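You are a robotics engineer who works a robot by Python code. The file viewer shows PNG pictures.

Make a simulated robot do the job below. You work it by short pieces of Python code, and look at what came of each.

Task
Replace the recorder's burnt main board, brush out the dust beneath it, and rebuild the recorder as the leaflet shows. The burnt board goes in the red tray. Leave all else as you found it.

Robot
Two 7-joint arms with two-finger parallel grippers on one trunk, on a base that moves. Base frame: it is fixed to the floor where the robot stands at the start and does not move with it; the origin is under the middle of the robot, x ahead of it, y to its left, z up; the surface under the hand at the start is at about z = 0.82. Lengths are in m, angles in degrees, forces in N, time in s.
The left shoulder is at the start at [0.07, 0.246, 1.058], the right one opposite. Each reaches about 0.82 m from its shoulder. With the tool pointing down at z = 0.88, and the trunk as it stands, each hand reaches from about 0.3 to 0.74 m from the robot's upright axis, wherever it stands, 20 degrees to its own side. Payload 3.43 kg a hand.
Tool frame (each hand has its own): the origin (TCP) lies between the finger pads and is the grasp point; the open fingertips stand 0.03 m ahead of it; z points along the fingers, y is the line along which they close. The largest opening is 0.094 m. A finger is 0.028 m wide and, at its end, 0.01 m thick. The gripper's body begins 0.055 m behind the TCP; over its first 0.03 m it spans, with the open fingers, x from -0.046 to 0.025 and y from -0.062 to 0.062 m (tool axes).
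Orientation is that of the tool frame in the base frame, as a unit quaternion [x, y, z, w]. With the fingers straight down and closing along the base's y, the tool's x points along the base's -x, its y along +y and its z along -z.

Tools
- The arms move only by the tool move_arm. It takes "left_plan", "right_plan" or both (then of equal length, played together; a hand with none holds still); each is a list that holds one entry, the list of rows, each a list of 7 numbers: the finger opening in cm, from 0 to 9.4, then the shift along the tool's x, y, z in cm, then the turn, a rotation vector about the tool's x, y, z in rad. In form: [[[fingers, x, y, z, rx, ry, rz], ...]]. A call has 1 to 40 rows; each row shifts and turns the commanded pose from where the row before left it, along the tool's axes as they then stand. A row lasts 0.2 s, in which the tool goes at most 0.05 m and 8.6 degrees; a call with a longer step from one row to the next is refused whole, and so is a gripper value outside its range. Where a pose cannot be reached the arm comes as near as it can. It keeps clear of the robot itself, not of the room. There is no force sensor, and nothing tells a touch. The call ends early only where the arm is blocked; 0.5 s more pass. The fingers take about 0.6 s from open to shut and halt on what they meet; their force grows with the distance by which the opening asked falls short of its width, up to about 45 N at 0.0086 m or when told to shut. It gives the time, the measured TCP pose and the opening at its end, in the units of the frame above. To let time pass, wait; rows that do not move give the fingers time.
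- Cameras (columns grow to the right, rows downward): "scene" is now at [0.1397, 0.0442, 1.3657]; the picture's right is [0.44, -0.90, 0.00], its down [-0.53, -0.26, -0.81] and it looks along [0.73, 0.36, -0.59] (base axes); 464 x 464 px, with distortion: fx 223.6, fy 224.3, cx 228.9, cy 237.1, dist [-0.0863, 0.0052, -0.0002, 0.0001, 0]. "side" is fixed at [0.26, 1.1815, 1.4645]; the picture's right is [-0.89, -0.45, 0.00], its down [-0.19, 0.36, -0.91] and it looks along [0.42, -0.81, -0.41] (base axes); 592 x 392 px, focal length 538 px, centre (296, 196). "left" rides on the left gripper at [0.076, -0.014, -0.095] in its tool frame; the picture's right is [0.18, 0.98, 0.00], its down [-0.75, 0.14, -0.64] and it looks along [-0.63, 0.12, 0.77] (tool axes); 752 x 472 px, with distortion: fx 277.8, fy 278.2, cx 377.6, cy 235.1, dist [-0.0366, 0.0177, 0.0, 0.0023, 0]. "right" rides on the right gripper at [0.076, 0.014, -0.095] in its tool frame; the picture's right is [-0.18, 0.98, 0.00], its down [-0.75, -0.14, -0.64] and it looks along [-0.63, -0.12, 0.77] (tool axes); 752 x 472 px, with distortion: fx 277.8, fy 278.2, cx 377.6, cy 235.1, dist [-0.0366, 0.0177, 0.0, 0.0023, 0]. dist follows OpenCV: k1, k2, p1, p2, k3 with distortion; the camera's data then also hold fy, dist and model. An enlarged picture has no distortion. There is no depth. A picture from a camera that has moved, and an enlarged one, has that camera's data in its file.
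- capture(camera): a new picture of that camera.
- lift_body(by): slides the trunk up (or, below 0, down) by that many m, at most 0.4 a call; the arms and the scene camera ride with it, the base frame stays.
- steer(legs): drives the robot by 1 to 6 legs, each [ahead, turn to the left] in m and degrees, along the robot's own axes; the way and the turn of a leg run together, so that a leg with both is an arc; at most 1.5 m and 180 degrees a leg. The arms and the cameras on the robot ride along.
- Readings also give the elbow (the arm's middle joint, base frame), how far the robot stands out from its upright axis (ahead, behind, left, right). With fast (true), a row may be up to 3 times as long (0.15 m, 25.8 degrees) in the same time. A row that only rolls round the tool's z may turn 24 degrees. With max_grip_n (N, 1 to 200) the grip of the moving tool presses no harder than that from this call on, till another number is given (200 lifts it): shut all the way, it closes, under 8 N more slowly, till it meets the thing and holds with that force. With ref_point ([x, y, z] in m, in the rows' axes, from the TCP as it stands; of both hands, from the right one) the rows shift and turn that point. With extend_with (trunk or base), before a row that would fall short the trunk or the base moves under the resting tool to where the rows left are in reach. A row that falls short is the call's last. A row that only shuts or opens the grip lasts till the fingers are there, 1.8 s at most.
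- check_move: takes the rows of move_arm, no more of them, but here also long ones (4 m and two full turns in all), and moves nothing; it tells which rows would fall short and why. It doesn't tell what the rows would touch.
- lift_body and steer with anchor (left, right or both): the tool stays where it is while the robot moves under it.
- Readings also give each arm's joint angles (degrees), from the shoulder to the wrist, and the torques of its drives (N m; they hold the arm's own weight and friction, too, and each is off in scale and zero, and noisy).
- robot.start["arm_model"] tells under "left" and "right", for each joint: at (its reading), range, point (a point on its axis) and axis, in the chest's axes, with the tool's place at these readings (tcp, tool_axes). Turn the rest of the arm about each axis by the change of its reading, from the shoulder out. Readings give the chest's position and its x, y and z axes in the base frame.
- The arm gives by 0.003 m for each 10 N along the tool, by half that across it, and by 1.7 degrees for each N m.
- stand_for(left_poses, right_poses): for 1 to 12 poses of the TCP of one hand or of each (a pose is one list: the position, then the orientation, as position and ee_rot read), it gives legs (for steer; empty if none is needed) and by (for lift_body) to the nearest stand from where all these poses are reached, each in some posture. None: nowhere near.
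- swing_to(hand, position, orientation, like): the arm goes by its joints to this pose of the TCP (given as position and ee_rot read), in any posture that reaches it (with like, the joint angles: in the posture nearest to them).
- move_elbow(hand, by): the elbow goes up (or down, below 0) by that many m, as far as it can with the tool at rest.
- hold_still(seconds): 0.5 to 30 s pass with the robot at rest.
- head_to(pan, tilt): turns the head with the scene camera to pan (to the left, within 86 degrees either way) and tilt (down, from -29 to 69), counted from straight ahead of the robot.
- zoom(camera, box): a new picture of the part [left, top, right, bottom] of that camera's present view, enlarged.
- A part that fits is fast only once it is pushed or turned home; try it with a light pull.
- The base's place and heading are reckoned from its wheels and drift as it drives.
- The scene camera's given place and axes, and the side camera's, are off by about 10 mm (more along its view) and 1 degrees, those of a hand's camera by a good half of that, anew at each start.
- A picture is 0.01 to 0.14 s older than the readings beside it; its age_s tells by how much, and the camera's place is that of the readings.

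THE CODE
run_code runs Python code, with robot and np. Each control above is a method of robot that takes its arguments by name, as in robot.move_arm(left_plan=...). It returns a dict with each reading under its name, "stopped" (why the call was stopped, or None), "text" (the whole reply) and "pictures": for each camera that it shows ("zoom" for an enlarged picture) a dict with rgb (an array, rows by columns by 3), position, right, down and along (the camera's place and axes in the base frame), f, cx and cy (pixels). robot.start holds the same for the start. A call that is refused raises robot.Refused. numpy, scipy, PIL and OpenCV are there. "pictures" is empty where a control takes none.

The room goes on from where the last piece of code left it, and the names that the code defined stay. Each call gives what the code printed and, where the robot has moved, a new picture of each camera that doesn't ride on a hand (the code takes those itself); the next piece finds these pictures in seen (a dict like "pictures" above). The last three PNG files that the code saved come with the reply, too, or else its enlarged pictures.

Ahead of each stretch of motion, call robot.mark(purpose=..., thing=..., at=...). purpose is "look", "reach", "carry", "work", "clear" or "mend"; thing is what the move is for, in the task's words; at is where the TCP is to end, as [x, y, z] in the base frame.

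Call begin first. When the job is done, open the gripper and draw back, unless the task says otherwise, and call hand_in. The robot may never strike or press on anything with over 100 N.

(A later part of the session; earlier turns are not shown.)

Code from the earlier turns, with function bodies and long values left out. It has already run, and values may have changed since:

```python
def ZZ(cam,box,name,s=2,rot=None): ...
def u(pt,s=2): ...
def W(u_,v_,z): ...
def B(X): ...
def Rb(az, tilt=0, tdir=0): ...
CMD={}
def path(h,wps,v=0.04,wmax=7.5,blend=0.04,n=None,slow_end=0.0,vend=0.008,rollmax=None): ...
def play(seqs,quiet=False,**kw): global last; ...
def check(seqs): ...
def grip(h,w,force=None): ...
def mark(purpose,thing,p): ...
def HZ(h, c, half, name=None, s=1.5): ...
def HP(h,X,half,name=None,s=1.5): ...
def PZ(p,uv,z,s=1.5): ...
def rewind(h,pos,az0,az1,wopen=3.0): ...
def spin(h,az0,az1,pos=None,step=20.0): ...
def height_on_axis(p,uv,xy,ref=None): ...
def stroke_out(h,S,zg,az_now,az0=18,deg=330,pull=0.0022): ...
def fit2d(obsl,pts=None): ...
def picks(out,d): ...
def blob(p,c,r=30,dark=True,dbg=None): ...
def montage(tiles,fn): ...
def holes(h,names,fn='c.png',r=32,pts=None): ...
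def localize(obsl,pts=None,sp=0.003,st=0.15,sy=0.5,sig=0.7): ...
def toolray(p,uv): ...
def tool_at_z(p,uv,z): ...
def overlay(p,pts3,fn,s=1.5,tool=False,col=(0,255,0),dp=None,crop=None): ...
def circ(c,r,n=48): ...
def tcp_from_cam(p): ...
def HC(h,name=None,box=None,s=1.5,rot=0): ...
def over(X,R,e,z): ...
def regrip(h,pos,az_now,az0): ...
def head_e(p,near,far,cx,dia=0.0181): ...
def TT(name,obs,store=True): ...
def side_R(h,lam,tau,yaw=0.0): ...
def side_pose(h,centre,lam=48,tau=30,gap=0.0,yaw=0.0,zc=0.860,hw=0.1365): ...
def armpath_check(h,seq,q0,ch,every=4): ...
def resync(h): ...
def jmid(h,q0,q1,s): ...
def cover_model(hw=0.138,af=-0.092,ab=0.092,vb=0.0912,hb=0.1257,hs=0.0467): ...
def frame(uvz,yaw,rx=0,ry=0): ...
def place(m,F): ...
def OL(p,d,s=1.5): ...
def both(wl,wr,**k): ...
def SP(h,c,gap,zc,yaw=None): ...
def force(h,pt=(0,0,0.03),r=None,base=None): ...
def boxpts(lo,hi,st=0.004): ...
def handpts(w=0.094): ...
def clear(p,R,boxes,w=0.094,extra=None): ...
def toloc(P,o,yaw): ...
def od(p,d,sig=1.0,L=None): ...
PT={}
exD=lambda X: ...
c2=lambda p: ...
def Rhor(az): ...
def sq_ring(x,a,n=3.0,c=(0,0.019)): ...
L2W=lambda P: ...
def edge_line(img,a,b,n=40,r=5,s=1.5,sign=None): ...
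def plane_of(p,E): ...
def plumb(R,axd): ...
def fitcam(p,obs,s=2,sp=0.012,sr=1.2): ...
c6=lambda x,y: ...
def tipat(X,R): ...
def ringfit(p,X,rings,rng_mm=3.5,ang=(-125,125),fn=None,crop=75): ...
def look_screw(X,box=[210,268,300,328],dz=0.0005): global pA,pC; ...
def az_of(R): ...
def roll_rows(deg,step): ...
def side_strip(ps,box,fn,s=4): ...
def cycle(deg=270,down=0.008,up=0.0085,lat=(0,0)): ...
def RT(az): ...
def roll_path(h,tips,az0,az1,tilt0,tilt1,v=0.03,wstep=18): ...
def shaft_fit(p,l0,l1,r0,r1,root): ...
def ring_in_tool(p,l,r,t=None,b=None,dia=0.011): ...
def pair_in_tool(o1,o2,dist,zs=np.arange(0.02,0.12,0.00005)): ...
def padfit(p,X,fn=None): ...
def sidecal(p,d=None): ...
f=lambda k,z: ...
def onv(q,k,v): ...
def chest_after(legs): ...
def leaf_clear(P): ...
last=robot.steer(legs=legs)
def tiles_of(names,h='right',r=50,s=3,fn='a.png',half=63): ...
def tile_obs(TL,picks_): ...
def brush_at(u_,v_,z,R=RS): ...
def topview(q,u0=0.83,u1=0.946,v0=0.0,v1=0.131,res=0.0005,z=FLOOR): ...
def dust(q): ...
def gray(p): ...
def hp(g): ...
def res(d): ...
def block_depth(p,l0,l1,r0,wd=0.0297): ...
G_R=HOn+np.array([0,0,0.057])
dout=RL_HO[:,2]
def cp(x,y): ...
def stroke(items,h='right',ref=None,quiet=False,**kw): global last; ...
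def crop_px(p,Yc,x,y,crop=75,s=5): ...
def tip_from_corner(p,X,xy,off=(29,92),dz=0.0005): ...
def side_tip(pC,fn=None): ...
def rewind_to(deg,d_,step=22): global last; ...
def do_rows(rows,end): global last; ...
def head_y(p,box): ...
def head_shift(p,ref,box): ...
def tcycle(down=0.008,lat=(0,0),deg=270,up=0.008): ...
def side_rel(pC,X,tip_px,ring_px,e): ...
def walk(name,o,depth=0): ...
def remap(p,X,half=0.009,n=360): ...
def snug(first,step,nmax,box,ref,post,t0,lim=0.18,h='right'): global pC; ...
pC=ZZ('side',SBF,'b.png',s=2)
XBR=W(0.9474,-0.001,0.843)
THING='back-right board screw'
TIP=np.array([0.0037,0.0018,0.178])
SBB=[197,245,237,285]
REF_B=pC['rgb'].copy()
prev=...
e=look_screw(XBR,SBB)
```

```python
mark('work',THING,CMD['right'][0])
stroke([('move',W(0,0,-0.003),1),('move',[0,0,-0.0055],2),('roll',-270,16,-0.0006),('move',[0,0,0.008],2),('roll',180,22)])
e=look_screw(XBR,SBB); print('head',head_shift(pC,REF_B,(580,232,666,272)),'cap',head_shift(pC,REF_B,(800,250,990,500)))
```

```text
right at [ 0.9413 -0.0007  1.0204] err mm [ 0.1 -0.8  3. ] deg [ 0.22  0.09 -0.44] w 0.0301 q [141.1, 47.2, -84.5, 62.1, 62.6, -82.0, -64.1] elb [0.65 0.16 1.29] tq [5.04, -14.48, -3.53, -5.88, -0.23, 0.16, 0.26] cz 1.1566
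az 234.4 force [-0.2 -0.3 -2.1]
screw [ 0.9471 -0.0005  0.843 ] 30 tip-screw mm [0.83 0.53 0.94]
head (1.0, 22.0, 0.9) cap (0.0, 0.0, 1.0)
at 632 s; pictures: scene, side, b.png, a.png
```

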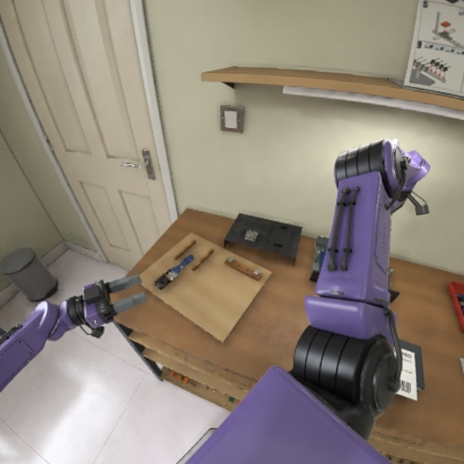

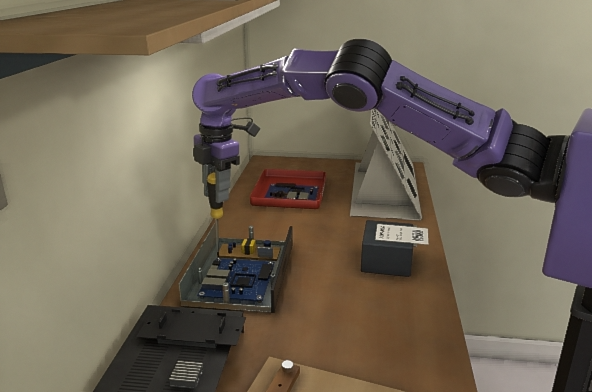

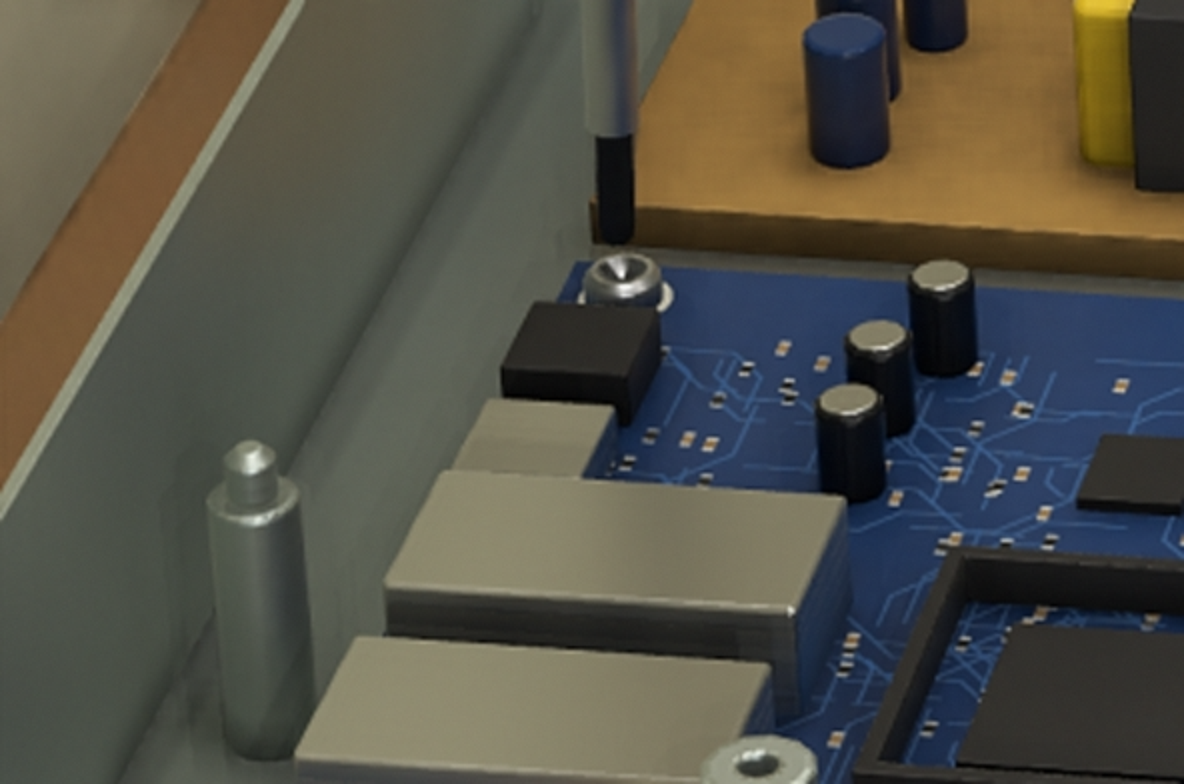

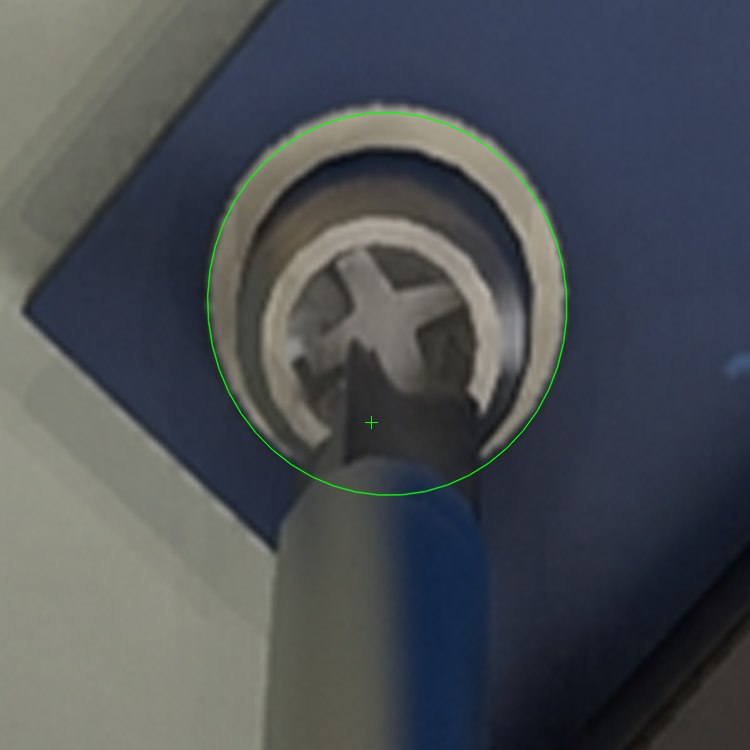

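```python
mark('work',THING,CMD['right'][0]-np.array([0,0,0.009]))
stroke([('move',W(-0.0007,-0.0004,-0.003),1),('move',[0,0,-0.006],2),('roll',-100,16,-0.0002)])
print('tq7',last['right_joint torques'][6])
if last['right_joint torques'][6]<0.45:
    tot=snug(18,9,6,SBB,REF_B,(800,250,990,500),0.18,lim=0.38)
e=look_screw(XBR,SBB); print('head',head_shift(pC,REF_B,(580,255,666,275)),'cap',head_shift(pC,REF_B,(800,250,990,500)))
```

```text
right at [ 0.9368 -0.0064  1.0141] err mm [-1.5 -0.2  6. ] deg [ 0.32 -0.41  0.45] w 0.0301 q [134.1, 47.3, -86.8, 63.3, 72.8, -84.2, 31.3] elb [0.65 0.17 1.28] tq [4.13, -11.08, -3.47, -4.21, -0.19, 0.39, 0.28] cz 1.157
az 134.2 force [ 0.9 -1.1 -8.6]
tq7 0.28
18 az 116 meas 116.7 tq7 0.35 post (0.0, 0.0, 1.0) w 0.0301 q7 49.5 None
27 az 107 meas 107.6 tq7 0.49 post (0.0, 0.0, 1.0) w 0.0301 q7 58.2 None
36 az 98 meas 99.1 tq7 0.54 post (0.0, 0.0, 1.0) w 0.0301 q7 65.6 None
45 az 89 meas 90.2 tq7 0.57 post (0.0, 0.0, 1.0) w 0.0301 q7 74.8 None
screw [ 0.9471 -0.0005  0.843 ] 30 tip-screw mm [-0.35 -0.46 -6.01]
head (-1.0, 25.0, 0.81) cap (0.0, 0.0, 1.0)
at 638 s; pictures: scene, side, b.png, a.png
```

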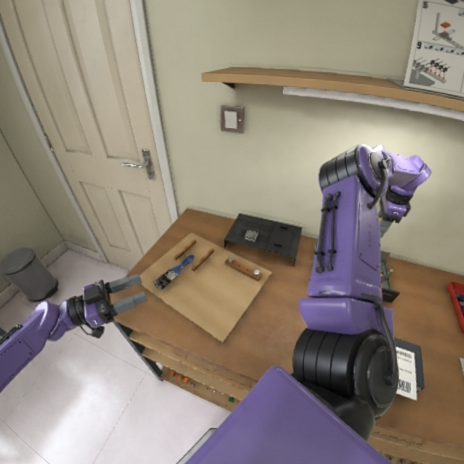

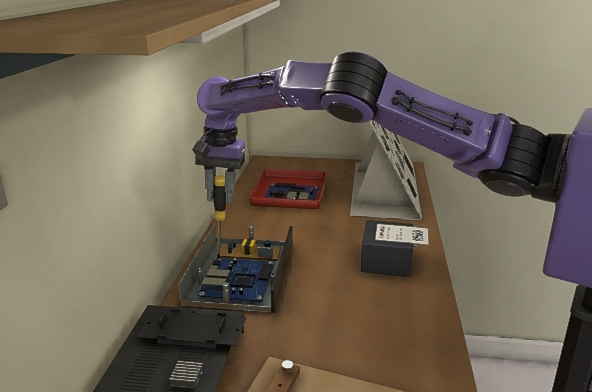

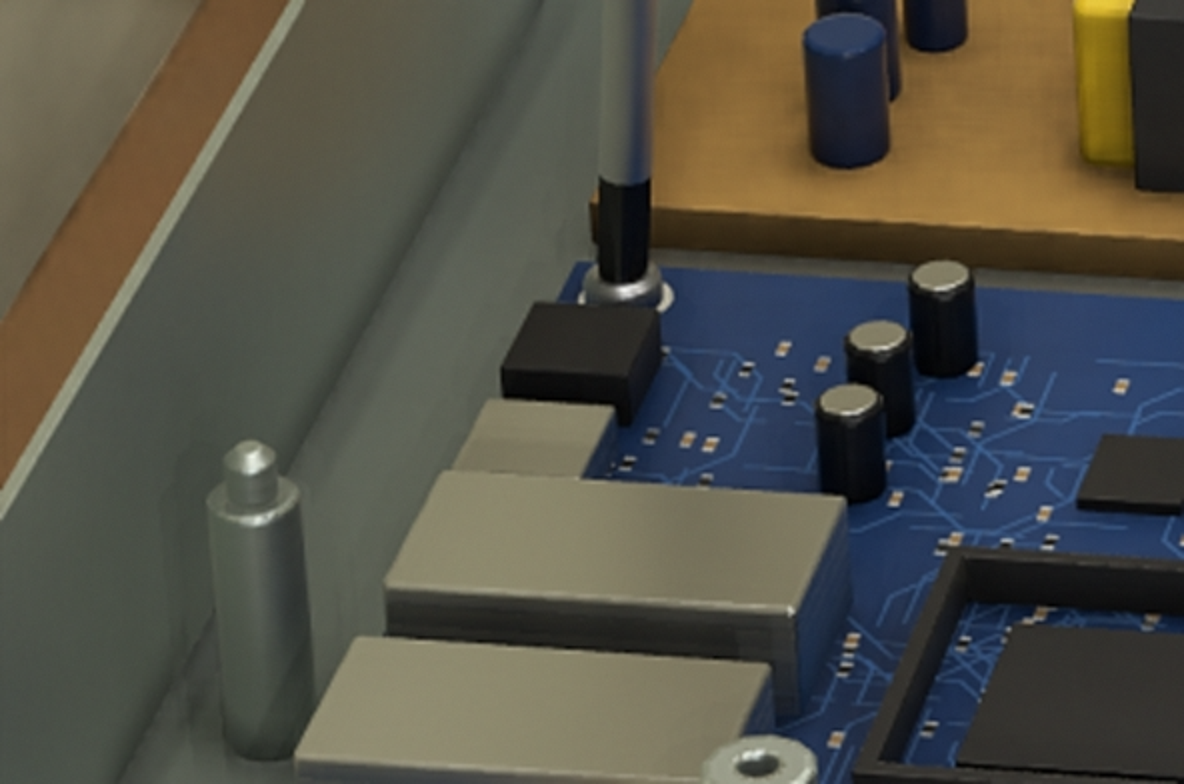

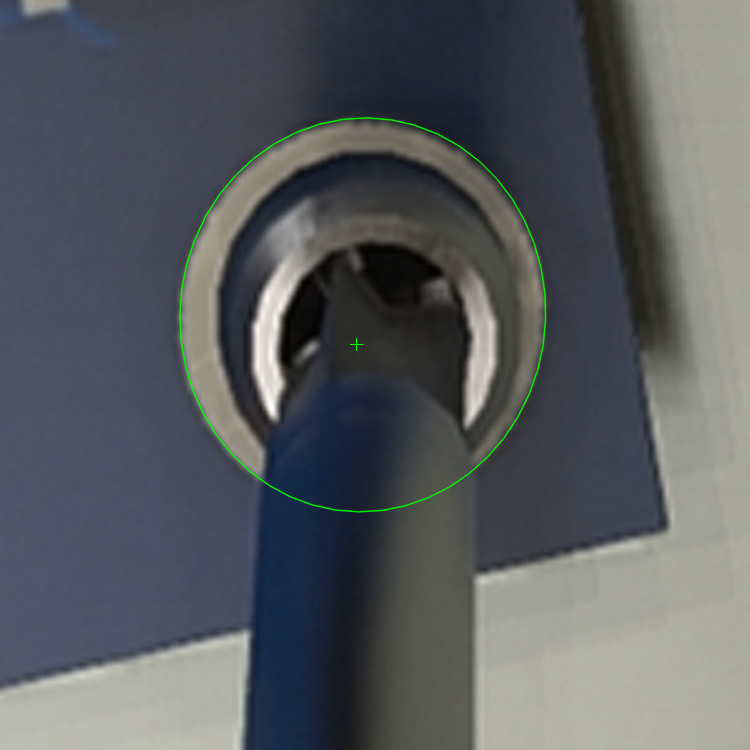

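```python
mark('clear',THING,CMD['right'][0]+np.array([0,0,0.014]))
stroke([('roll',2.5,16),('move',[0,0,0.014],2)])
resync('right')
p0,R0=CMD['right']
Gt=G_R.copy()
wps=[(p0+W(-0.012,0.012,0.045),Rb(105,2.5,0),0.0),(W(0.83,0.20,1.085),Rb(160),0.0),(W(0.72,0.40,1.07),Rb(205),0.0),(Gt+dout*0.06+np.array([0,0,0.002]),Rb(230),0.0),(Gt,Rb(230),0.0)]
sq=path('right',wps,v=0.04,blend=0.05,slow_end=0.02,vend=0.01)
print(len(sq),check({'right':sq}))
for s_ in sq: print(B(s_[0]+s_[1]@TIP).round(3),round(az_of(s_[1])))
```

```text
right at [ 0.9338 -0.0054  1.0245] err mm [-1.5  0.6  2.6] deg [ 0.03  0.13 -0.15] w 0.0298 q [133.3, 45.7, -88.4, 64.4, 74.9, -86.0, 74.4] elb [0.65 0.18 1.28] tq [5.1, -12.71, -5.29, -5.18, -0.19, 0.24, 0.15] cz 1.1576
az 91.8 force [ 0.2 -1.1 -2.4]
27 every row is in reach
[0.945 0.    0.852] 93
[0.94  0.004 0.865] 97
[0.933 0.011 0.882] 103
[0.921 0.03  0.893] 110
[0.907 0.056 0.895] 118
[0.893 0.083 0.897] 125
[0.878 0.109 0.899] 133
[0.864 0.135 0.902] 140
[0.85  0.161 0.904] 148
[0.836 0.187 0.905] 155
[0.82  0.216 0.905] 163
[0.802 0.247 0.904] 170
[0.783 0.28  0.901] 178
[0.765 0.313 0.899] 185
[0.747 0.345 0.896] 193
[0.727 0.378 0.894] 200
[0.703 0.406 0.891] 206
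[0.673 0.43  0.888] 210
[0.64  0.453 0.884] 215
[0.608 0.476 0.881] 219
[0.576 0.498 0.877] 223
[0.543 0.521 0.874] 227
[0.514 0.543 0.871] 229
[0.495 0.558 0.87 ] 230
[0.485 0.567 0.87 ] 230
[0.477 0.573 0.87 ] 230
[0.472 0.578 0.869] 230
at 640 s; pictures: scene, side
```

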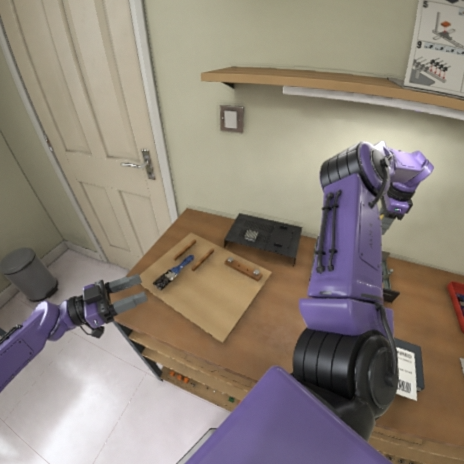

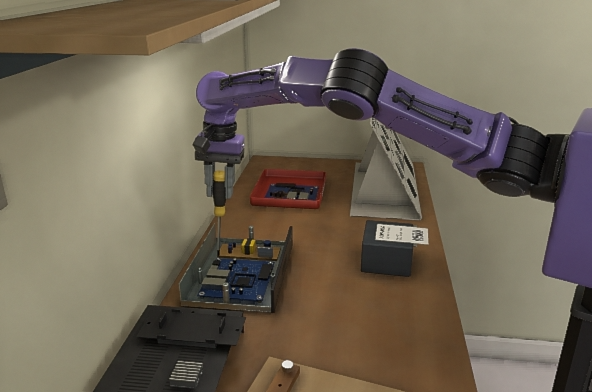

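```python
Gt=G_R-Rb(230)@np.array([0.0012,0.0006,0]); wps[-1]=(Gt,Rb(230),0.0); wps[-2]=(Gt+dout*0.06+np.array([0,0,0.002]),Rb(230),0.0)
sq=path('right',wps,v=0.04,blend=0.05,slow_end=0.02,vend=0.01)
mark('carry','screwdriver',Gt); play({'right':sq})
pL=HZ('left',(565,230),160,'a.png')
pR=HZ('right',(565,260),170,'b.png')
```

```text
right at [0.4772 0.5773 1.0483] err mm [ 0.5 -2.7  0.9] deg [ 0.06 -0.22  0.  ] w 0.0298 q [157.9, -9.7, 8.6, 102.4, 23.8, -63.5, 40.5] elb [0.39 0.3  1.41] tq [12.42, 4.15, 0.36, -6.75, -0.21, 0.2, 0.1] cz 1.1569
at 647 s; pictures: scene, side, a.png, b.png
```

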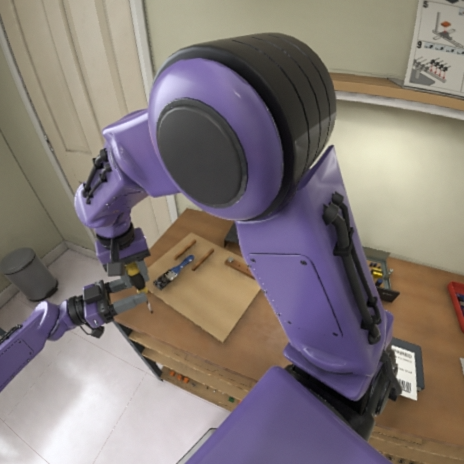

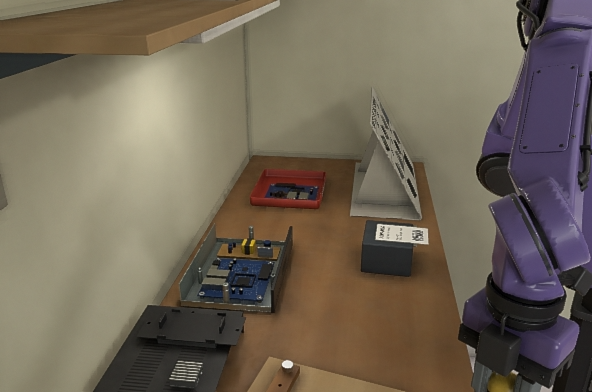

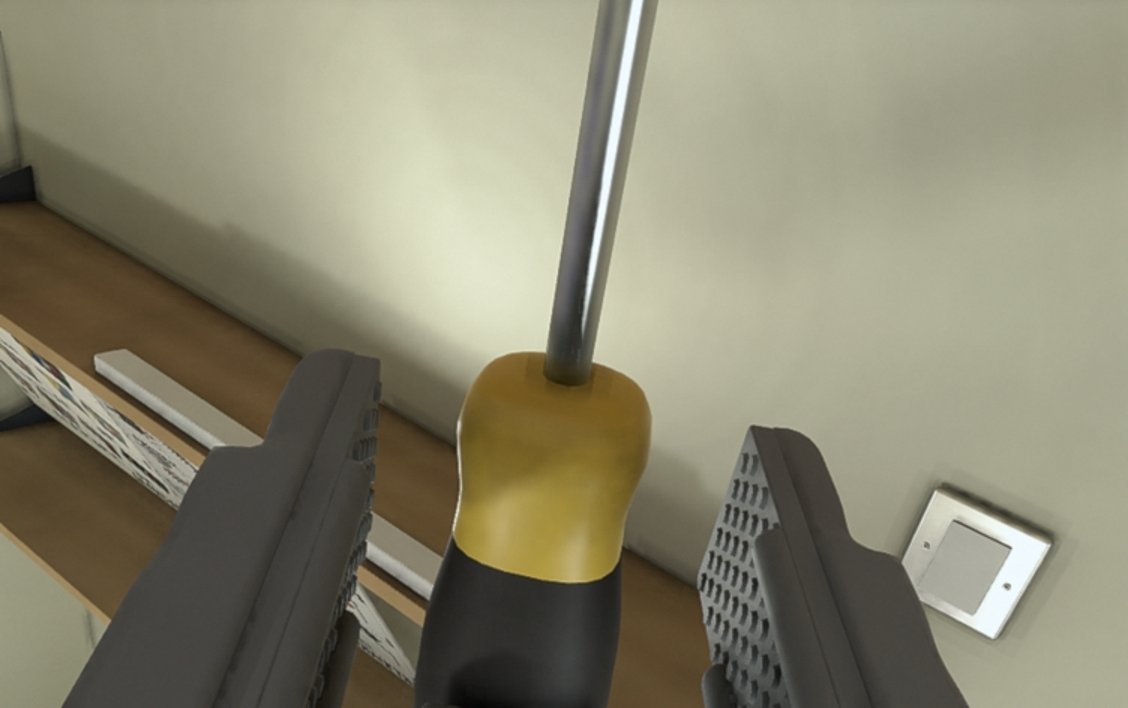

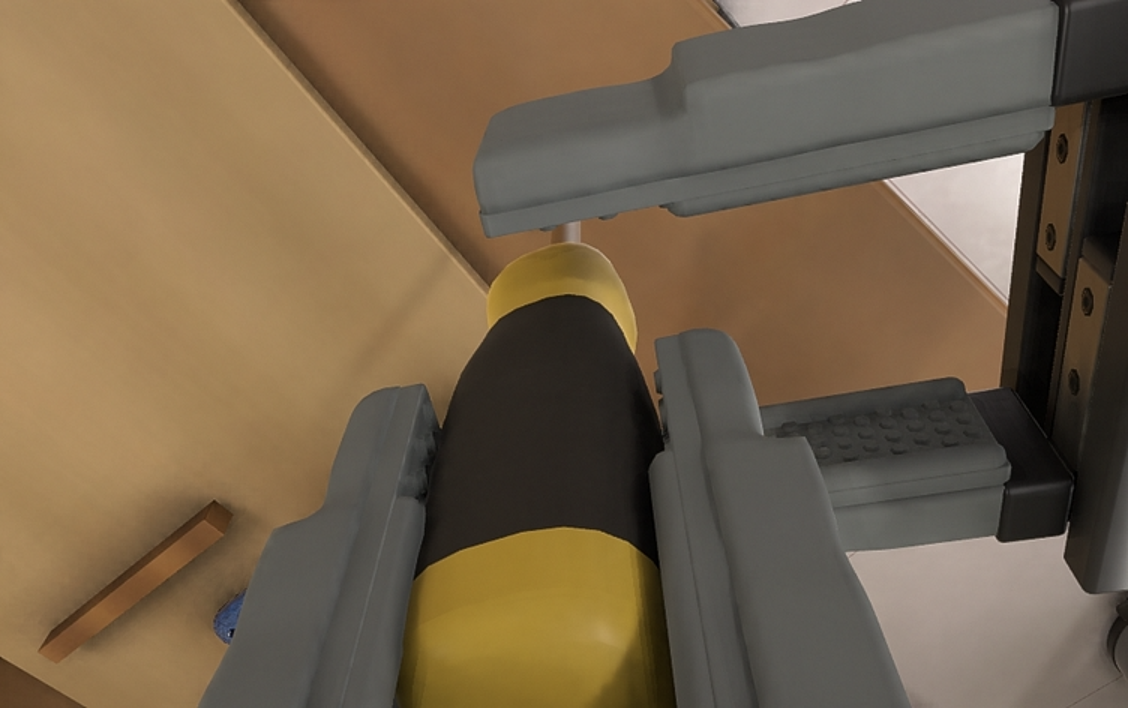

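```python
A0n,dAn,fr=shaft_fit(pL,(598,20),(548,335),(654,20),(596,345),(568,374))
```

```text
fit 0.03 0.03 axis at x=0 [ 0.     -0.0011  0.0236] dir [ 0.9996 -0.0274  0.0077] handle front 0.0192
at 647 s; pictures: none, as the robot has not moved
```

```python
tl,Rl=pL['tcp']; p,R=CMD['right']; pn=p+Rl@np.array([0.0006,0.001,-0.0022])
mark('carry','screwdriver',pn); play({'right':[((p+pn)/2,R,0.0),(pn,R,0.0)]})
mark('reach','screwdriver',CMD['left'][0]); grip('left',0.0,35)
if 0.025<last['left_width']<0.031:
    mark('clear','screwdriver',pn); grip('right',4.8)
pL=HZ('left',(565,230),160,'a.png')
pD=ZZ('side',[110,290,260,392],'b.png',s=2)
```

```text
right at [0.4774 0.5792 1.0481] err mm [ 1.8 -2.9  1.3] deg [ 0.06 -0.22  0.  ] w 0.0298 q [157.4, -9.9, 8.6, 101.7, 24.0, -63.8, 40.7] elb [0.4  0.3  1.41] tq [12.48, 3.74, -0.03, -7.26, -0.14, 0.08, 0.22] cz 1.1569
left at [0.4585 0.5942 0.9915] err mm [-0.8  0.7  0.8] deg [-0.1   0.1  -0.09] w 0.0276 q [77.4, 17.7, 81.3, 72.1, 18.4, -58.6, -93.0] elb [0.   0.64 1.09] tq [16.81, -0.92, 8.27, 2.57, 0.75, -0.5, 0.04] cz 1.1569
right at [0.4776 0.5813 1.0487] err mm [ 2.  -0.8  1.9] deg [-0.22 -0.06  0.07] w 0.0482 q [157.2, -9.7, 8.5, 101.5, 24.0, -64.1, 40.7] elb [0.4  0.3  1.41] tq [12.37, 3.86, 0.21, -6.6, -0.21, 0.18, 0.11] cz 1.1569
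at 649 s; pictures: scene, side, a.png, b.png
```

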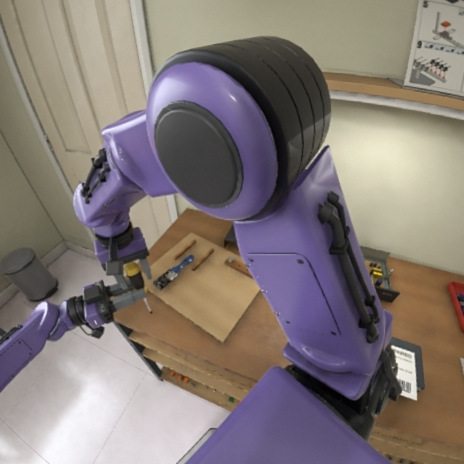

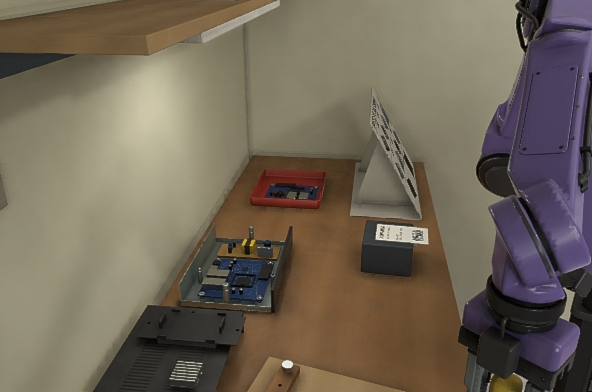

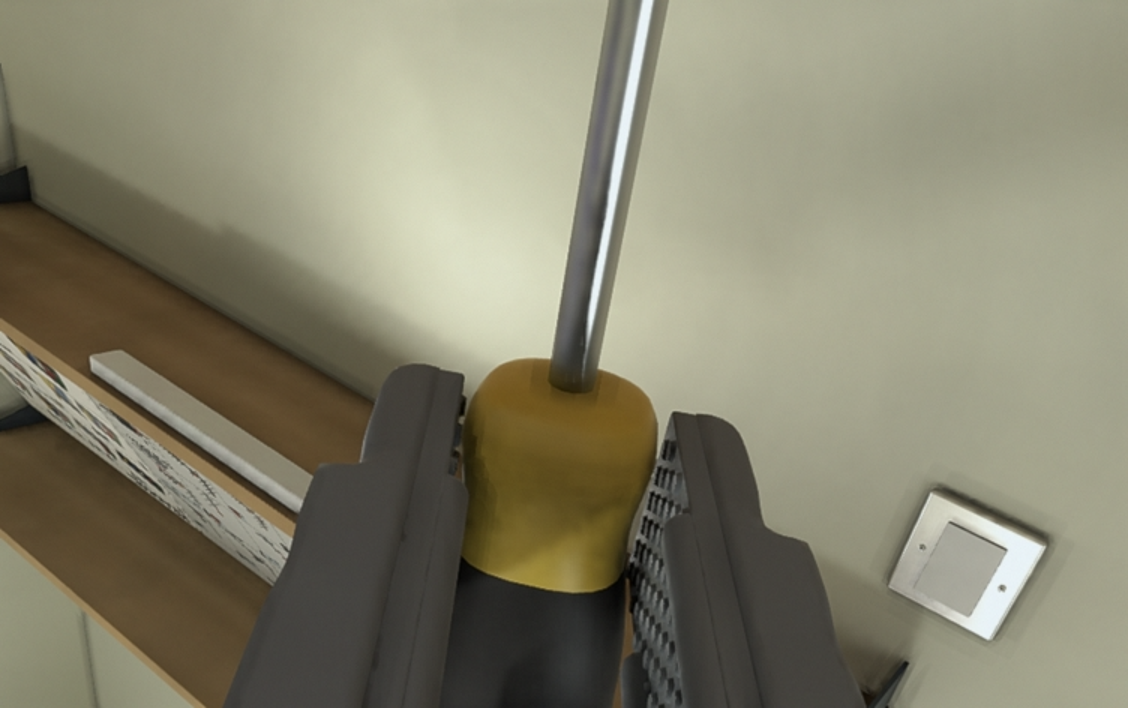

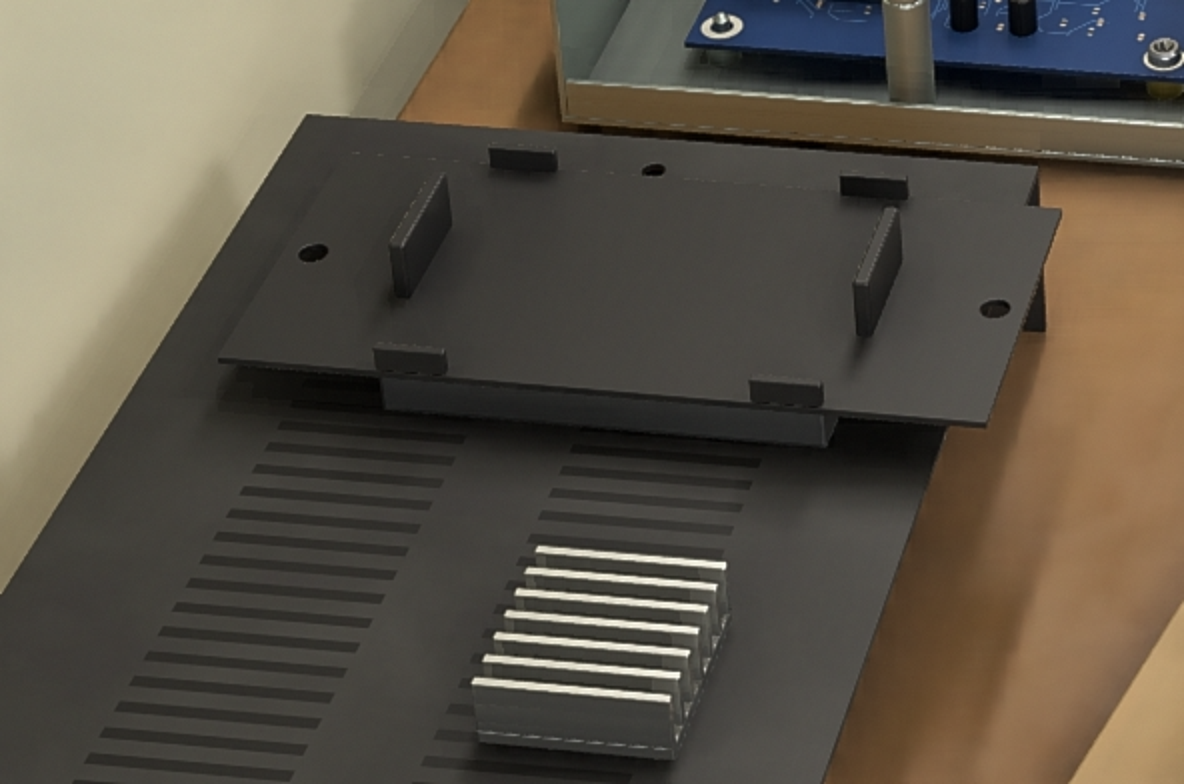

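```python
A0n,dAn,fr=shaft_fit(pL,(607,20),(553,340),(664,20),(602,350),(574,381))
resync('right'); p0,R0=CMD['right']
HSK=W(0.886,0.409,0.907)
wps=[(p0+R0@np.array([-0.06,0,-0.005]),R0,4.8),(W(0.76,0.50,1.02),Rb(195),5.4),(HSK+np.array([0,0,0.05]),Rb(180),5.6),(HSK+np.array([0,0,0.022]),Rb(180),5.6)]
sq=path('right',wps,v=0.04,blend=0.04)
print(len(sq),check({'right':sq}))
for s_ in sq: print(B(s_[0]).round(3),round(az_of(s_[1])))
```

```text
fit 0.03 0.03 axis at x=0 [ 0.     -0.0005  0.0215] dir [ 0.9997 -0.0238  0.0071] handle front 0.0193
17 every row is in reach
[0.482 0.587 1.049] 230
[0.494 0.601 1.051] 230
[0.514 0.617 1.052] 229
[0.545 0.612 1.049] 226
[0.579 0.594 1.045] 221
[0.613 0.577 1.04 ] 216
[0.647 0.559 1.035] 211
[0.68  0.541 1.031] 206
[0.714 0.524 1.026] 202
[0.748 0.506 1.02 ] 197
[0.779 0.486 1.01 ] 193
[0.808 0.466 0.996] 189
[0.836 0.445 0.982] 186
[0.865 0.424 0.968] 183
[0.884 0.41  0.954] 180
[0.886 0.409 0.937] 180
[0.886 0.409 0.929] 180
at 649 s; pictures: scene, side
```

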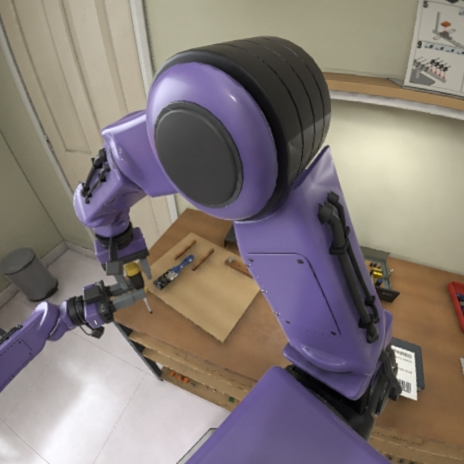

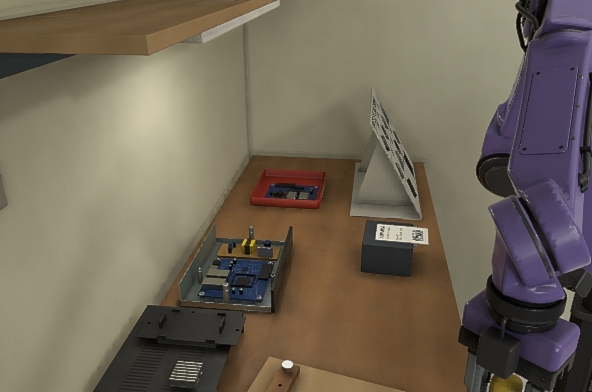

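```python
mark('reach','heat sink',HSK); play({'right':sq})
pA=HP('right',W(0.886,0.409,0.884),110,'a.png')
pD=ZZ('side',[130,320,240,392],'b.png',s=2)
```

```text
right at [0.8849 0.4083 0.9273] err mm [-1.1 -0.7 -1.7] deg [ 0.23 -0.04 -0.15] w 0.0555 q [126.4, 29.9, -25.5, 65.2, 23.5, -65.5, 42.0] elb [0.62 0.28 1.28] tq [14.14, -6.18, 0.49, -6.72, -0.22, 0.27, 0.13] cz 1.1569
at 653 s; pictures: scene, side, a.png, b.png
```

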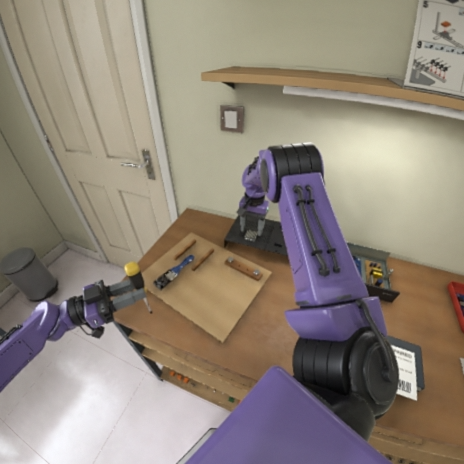

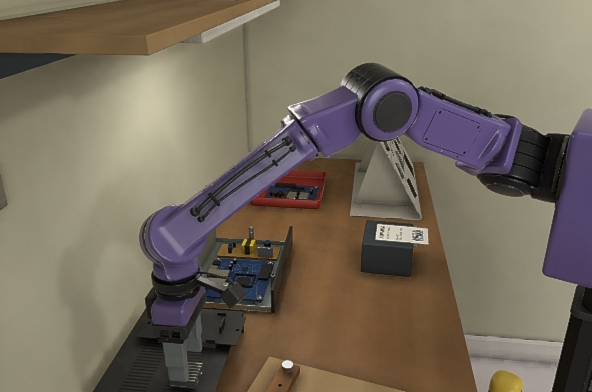

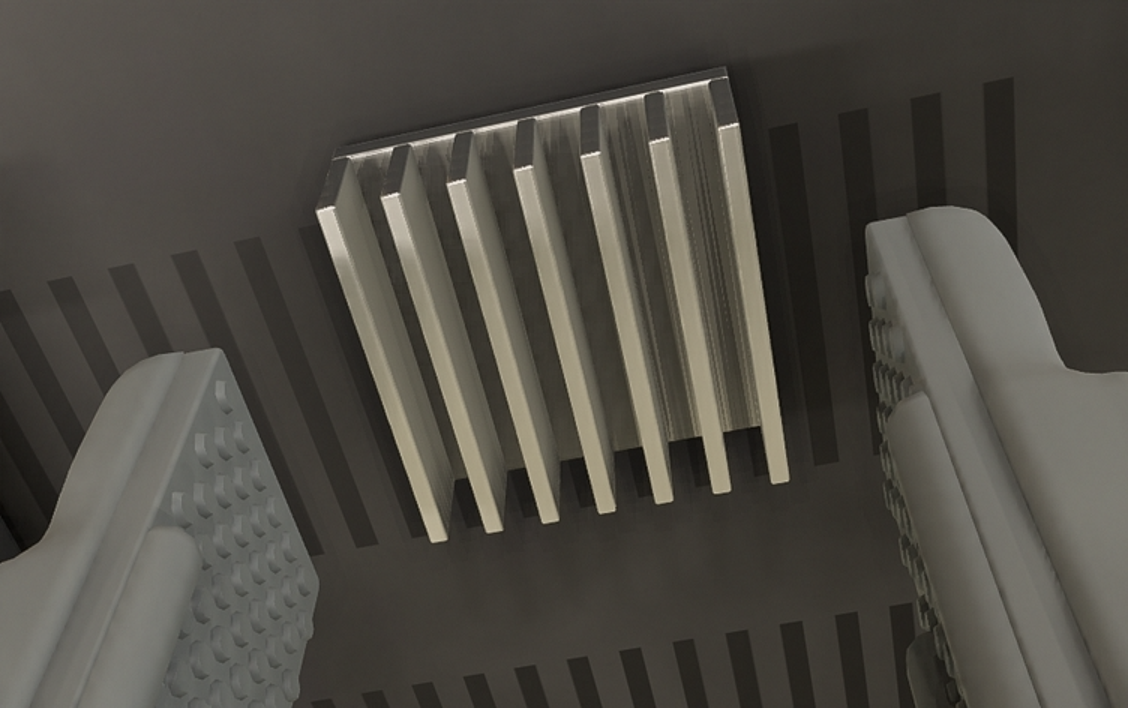

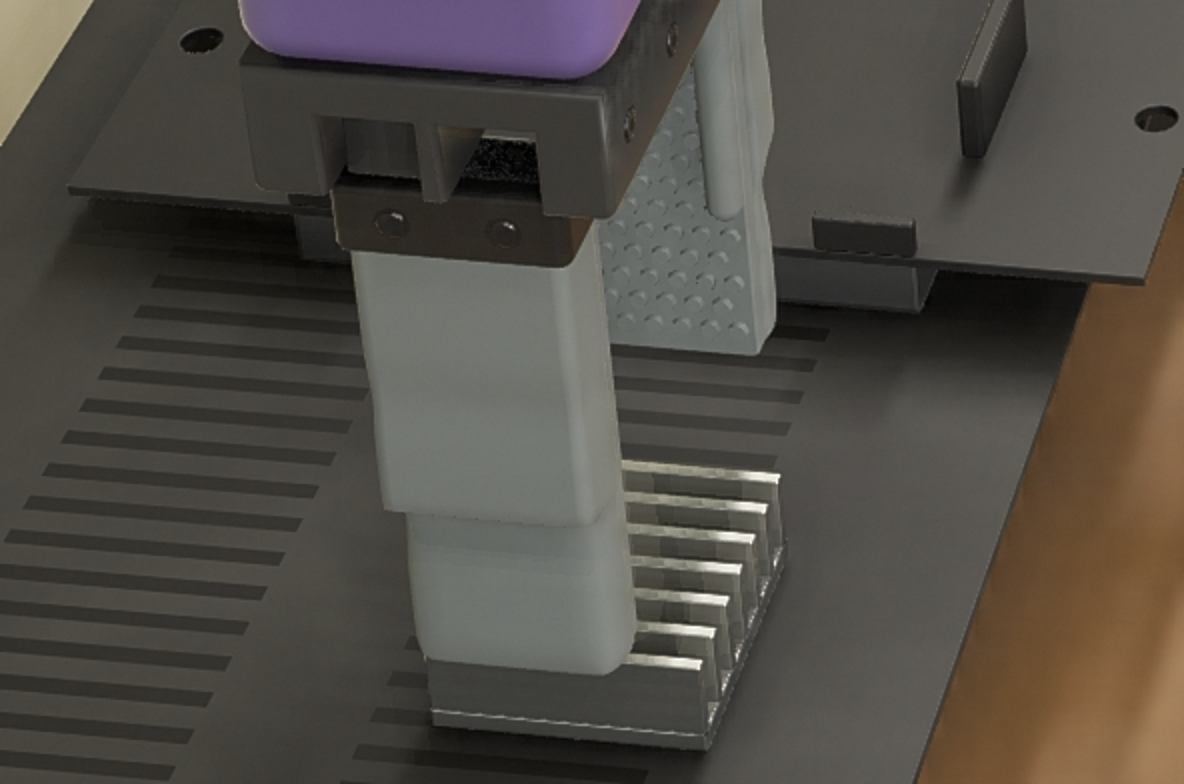

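```python
cs_=[(315,210),(739,123),(789,482),(431,543)]
t,R=pA['tcp']
for z in (0.883,0.885,0.887):
    P_=PZ(pA,cs_,z); print(z,P_.mean(0).round(4),[round(float(np.linalg.norm(P_[i]-P_[(i+1)%4])),4) for i in range(4)],'yaw',np.degrees(np.arctan2((P_[3]-P_[0]+P_[2]-P_[1])[1],(P_[3]-P_[0]+P_[2]-P_[1])[0])).round(2))
print('tcp',B(t).round(4),az_of(R))
print(PZ(pA,[(334,148),(726,67)],0.8692).round(4))
```

```text
0.883 [0.8864 0.4091 0.883 ] [0.0404, 0.0404, 0.0403, 0.0403] yaw 0.15
0.885 [0.8853 0.4094 0.885 ] [0.0397, 0.0398, 0.0397, 0.0397] yaw 0.15
0.887 [0.8842 0.4096 0.887 ] [0.0391, 0.0392, 0.039, 0.0391] yaw 0.15
tcp [0.8847 0.4094 0.9282] 179.88795884750994
[[0.8658 0.389  0.8692]
 [0.8658 0.4293 0.8692]]
at 653 s; pictures: none, as the robot has not moved
```

```python
p,R=CMD['right']; pn=p+W(0.0011,-0.0002,-0.022)
mark('reach','heat sink',pn); play({'right':path('right',[(pn,Rb(180.2),5.0)],v=0.015)})
grip('right',0.0,20)
pA=HZ('right',(565,260),130,'a.png')
print({k:np.round(v,4).tolist() for k,v in PT.items()})
```

```text
right at [0.8877 0.4078 0.9055] err mm [ 0.6 -1.  -1.5] deg [ 0.11 -0.02 -0.35] w 0.05 q [123.0, 31.0, -24.1, 63.6, 23.6, -63.8, 41.0] elb [0.62 0.29 1.27] tq [14.71, -6.22, 0.63, -6.6, -0.13, 0.15, 0.13] cz 1.1569
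right at [0.8876 0.4078 0.9059] err mm [ 0.5 -1.  -1.1] deg [ 0.    0.   -0.11] w 0.039 q [123.0, 31.0, -24.1, 63.5, 23.6, -63.9, 41.0] elb [0.62 0.29 1.27] tq [14.17, -5.37, 0.92, -7.26, -0.18, 0.12, 0.16] cz 1.1569
{'lFR': [0.7832, 0.3421, 0.8711], 'lFL': [0.7632, 0.3946, 0.871], 'lBL': [0.8276, 0.4189, 0.8725], 'lBR': [0.8484, 0.367, 0.8712], 'dFR': [0.7717, 0.3307, 0.8709], 'dFL': [0.7468, 0.3955, 0.8714], 'dBL': [0.839, 0.4307, 0.8726], 'dBR': [0.8648, 0.3658, 0.871], 'bpF': [0.732, 0.3528, 0.8619], 'bpB': [0.8798, 0.4091, 0.8605], 'sFL': [0.7303, 0.41, 0.8381], 'rFL': [0.7302, 0.4099, 0.8356], 'rFR': [0.7781, 0.2847, 0.8356], 'rBL': [0.8424, 0.4525, 0.8356], 'sBR': [0.8896, 0.3275, 0.8387], 'mFL': [0.7201, 0.4149, 0.8336], 'mFR': [0.7732, 0.2748, 0.8349], 'mBR': [0.9004, 0.3228, 0.8351], 'kBL': [0.8715, 0.4463, 0.8594], 'pl1': [0.7909, 0.2519, 0.8566], 'pl2': [0.7896, 0.2552, 0.8572], 'pl3': [0.8226, 0.2678, 0.8572], 'bigcap': [0.8158, 0.2355, 0.8577], 'cap1': [0.897, 0.2531, 0.8425], 'tr1': [0.8438, 0.2695, 0.856], 'tr2': [0.8551, 0.2732, 0.8557], 'kBR': [0.8991, 0.3762, 0.8585], 'postR': [0.8705, 0.2189, 0.8769], 'psFR': [0.7984, 0.2037, 0.8321], 'stF_R': [0.761, 0.3497, 0.8729], 'stF_L': [0.7516, 0.375, 0.8709], 'postL': [0.7813, 0.4515, 0.877], 'H2': [0.5683, 0.6133, 0.8434], 'H3': [0.5638, 0.648, 0.8434], 'oFL': [0.7303, 0.4099, 0.834], 'oBR': [0.8895, 0.3275, 0.834], 'pFR': [0.778, 0.2847, 0.8405], 'pBL': [0.8424, 0.4524, 0.8405]}
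at 655 s; pictures: scene, side, a.png
```

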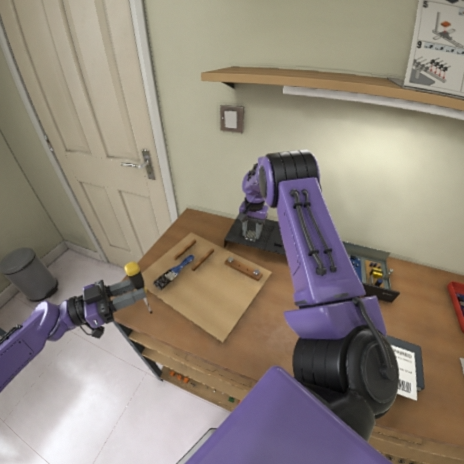

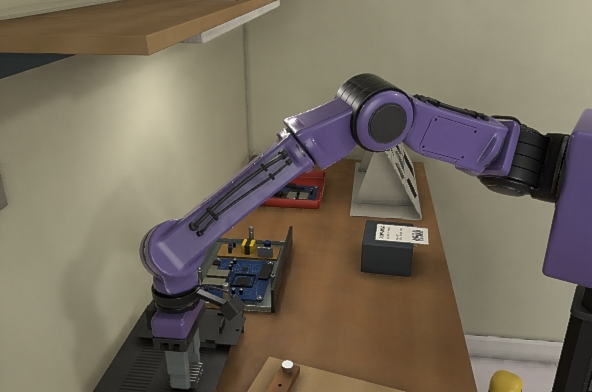

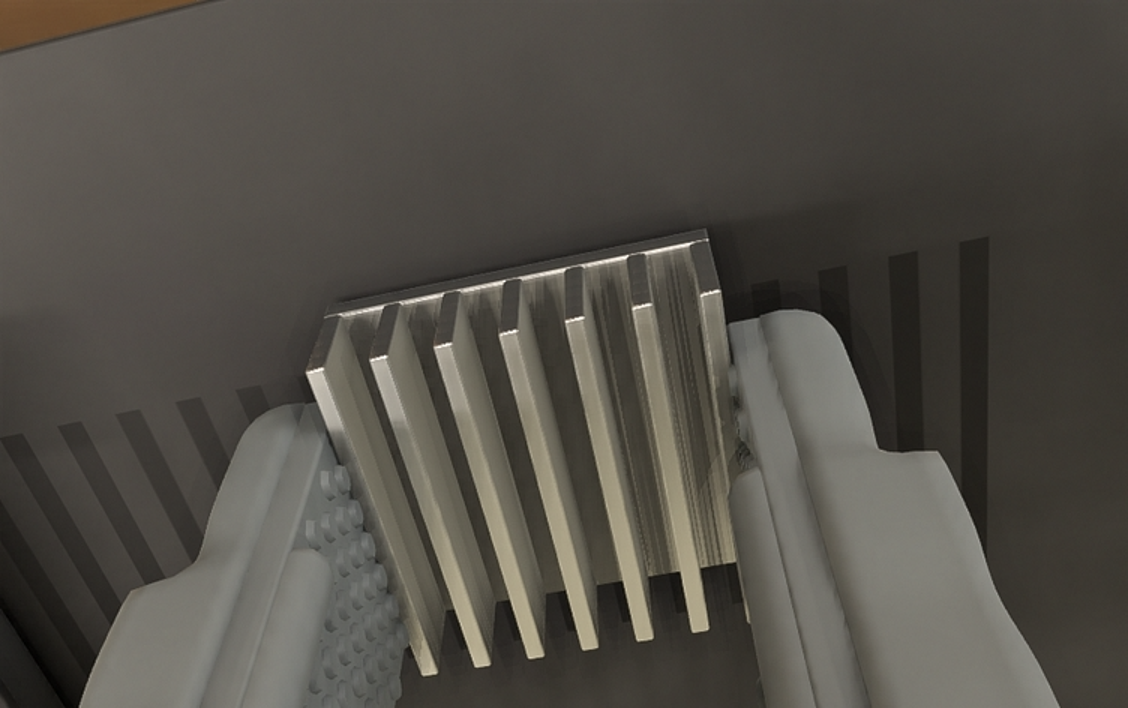

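```python
def pts_tool(p,uvs,z): return np.array([tool_at_z(p,u(x,1.5),z) for x in uvs])
for z in (0.020,0.022,0.024):
    P_=pts_tool(pA,[(307,371),(720,291),(422,676)],z); print(z,P_.round(4).tolist(),np.linalg.norm(P_[0]-P_[1]).round(4),np.linalg.norm(P_[0]-P_[2]).round(4))
for z in (0.035,0.037,0.039):
    P_=pts_tool(pA,[(329,303),(706,229)],z); print(z,P_.round(4).tolist(),np.linalg.norm(P_[0]-P_[1]).round(4))
HSS=W(0.8728,0.0775,0.8755)
p0,R0=CMD['right']
sq=path('right',[(p0+np.array([0,0,0.048]),R0,0.0),(HSS+W(0,0.03,0.066),Rb(180.45),0.0),(HSS+np.array([0,0,0.045]),Rb(180.45),0.0),(HSS+np.array([0,0,0.014]),Rb(180.45),0.0)],v=0.035,blend=0.03,slow_end=0.01)
print(len(sq),check({'right':sq}))
for s_ in sq: print(B(s_[0]).round(3))
```

```text
0.02 [[0.022, -0.0192, 0.02], [0.0221, 0.0197, 0.02], [-0.0171, -0.0192, 0.02]] 0.0389 0.0391
0.022 [[0.0211, -0.0199, 0.022], [0.0212, 0.0198, 0.022], [-0.0188, -0.0199, 0.022]] 0.0397 0.0399
0.024 [[0.0202, -0.0205, 0.024], [0.0203, 0.0199, 0.024], [-0.0205, -0.0206, 0.024]] 0.0404 0.0407
0.035 [[0.0221, -0.0194, 0.035], [0.022, 0.0198, 0.035]] 0.0392
0.037 [[0.0213, -0.02, 0.037], [0.0212, 0.0199, 0.037]] 0.0399
0.039 [[0.0205, -0.0206, 0.039], [0.0204, 0.02, 0.039]] 0.0406
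16 every row is in reach
[0.887 0.409 0.915]
[0.887 0.409 0.933]
[0.887 0.399 0.952]
[0.885 0.369 0.953]
[0.884 0.335 0.952]
[0.882 0.302 0.95 ]
[0.88  0.269 0.949]
[0.879 0.236 0.947]
[0.877 0.202 0.946]
[0.876 0.169 0.944]
[0.874 0.136 0.943]
[0.873 0.104 0.937]
[0.873 0.082 0.921]
[0.873 0.078 0.905]
[0.873 0.078 0.896]
[0.873 0.078 0.89 ]
at 655 s; pictures: scene, side
```

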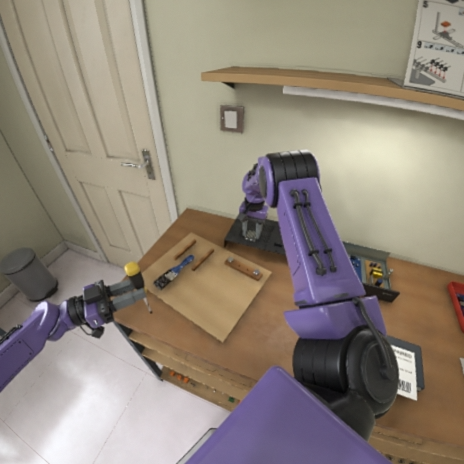

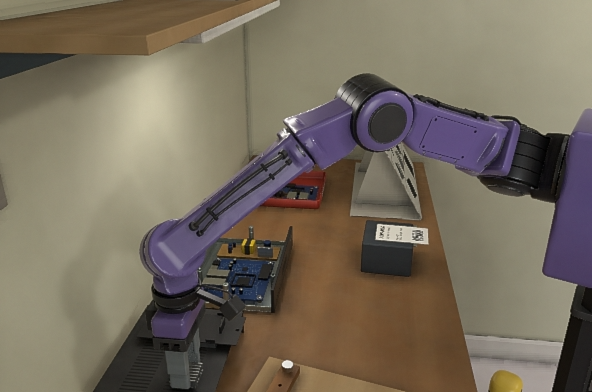

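```python
HSS=W(0.8739,0.0775,0.8755)
sq=path('right',[(p0+np.array([0,0,0.048]),R0,0.0),(HSS+W(0,0.03,0.066),Rb(180.45),0.0),(HSS+np.array([0,0,0.045]),Rb(180.45),0.0),(HSS+np.array([0,0,0.014]),Rb(180.45),0.0)],v=0.035,blend=0.03,slow_end=0.01)
mark('carry','heat sink',HSS); play({'right':sq})
pA=HZ('right',(565,240),130,'a.png')
pD=ZZ('side',[210,250,280,305],'b.png',s=2)
```

```text
right at [0.8731 0.0765 0.8876] err mm [-0.8 -1.  -1.9] deg [ 0.09 -0.13  0.1 ] w 0.039 q [153.3, 47.5, -65.4, 86.3, 24.5, -48.5, -4.6] elb [0.64 0.14 1.31] tq [5.18, -14.11, -0.2, -5.69, -0.15, 0.19, 0.1] cz 1.1569
at 659 s; pictures: scene, side, a.png, b.png
```

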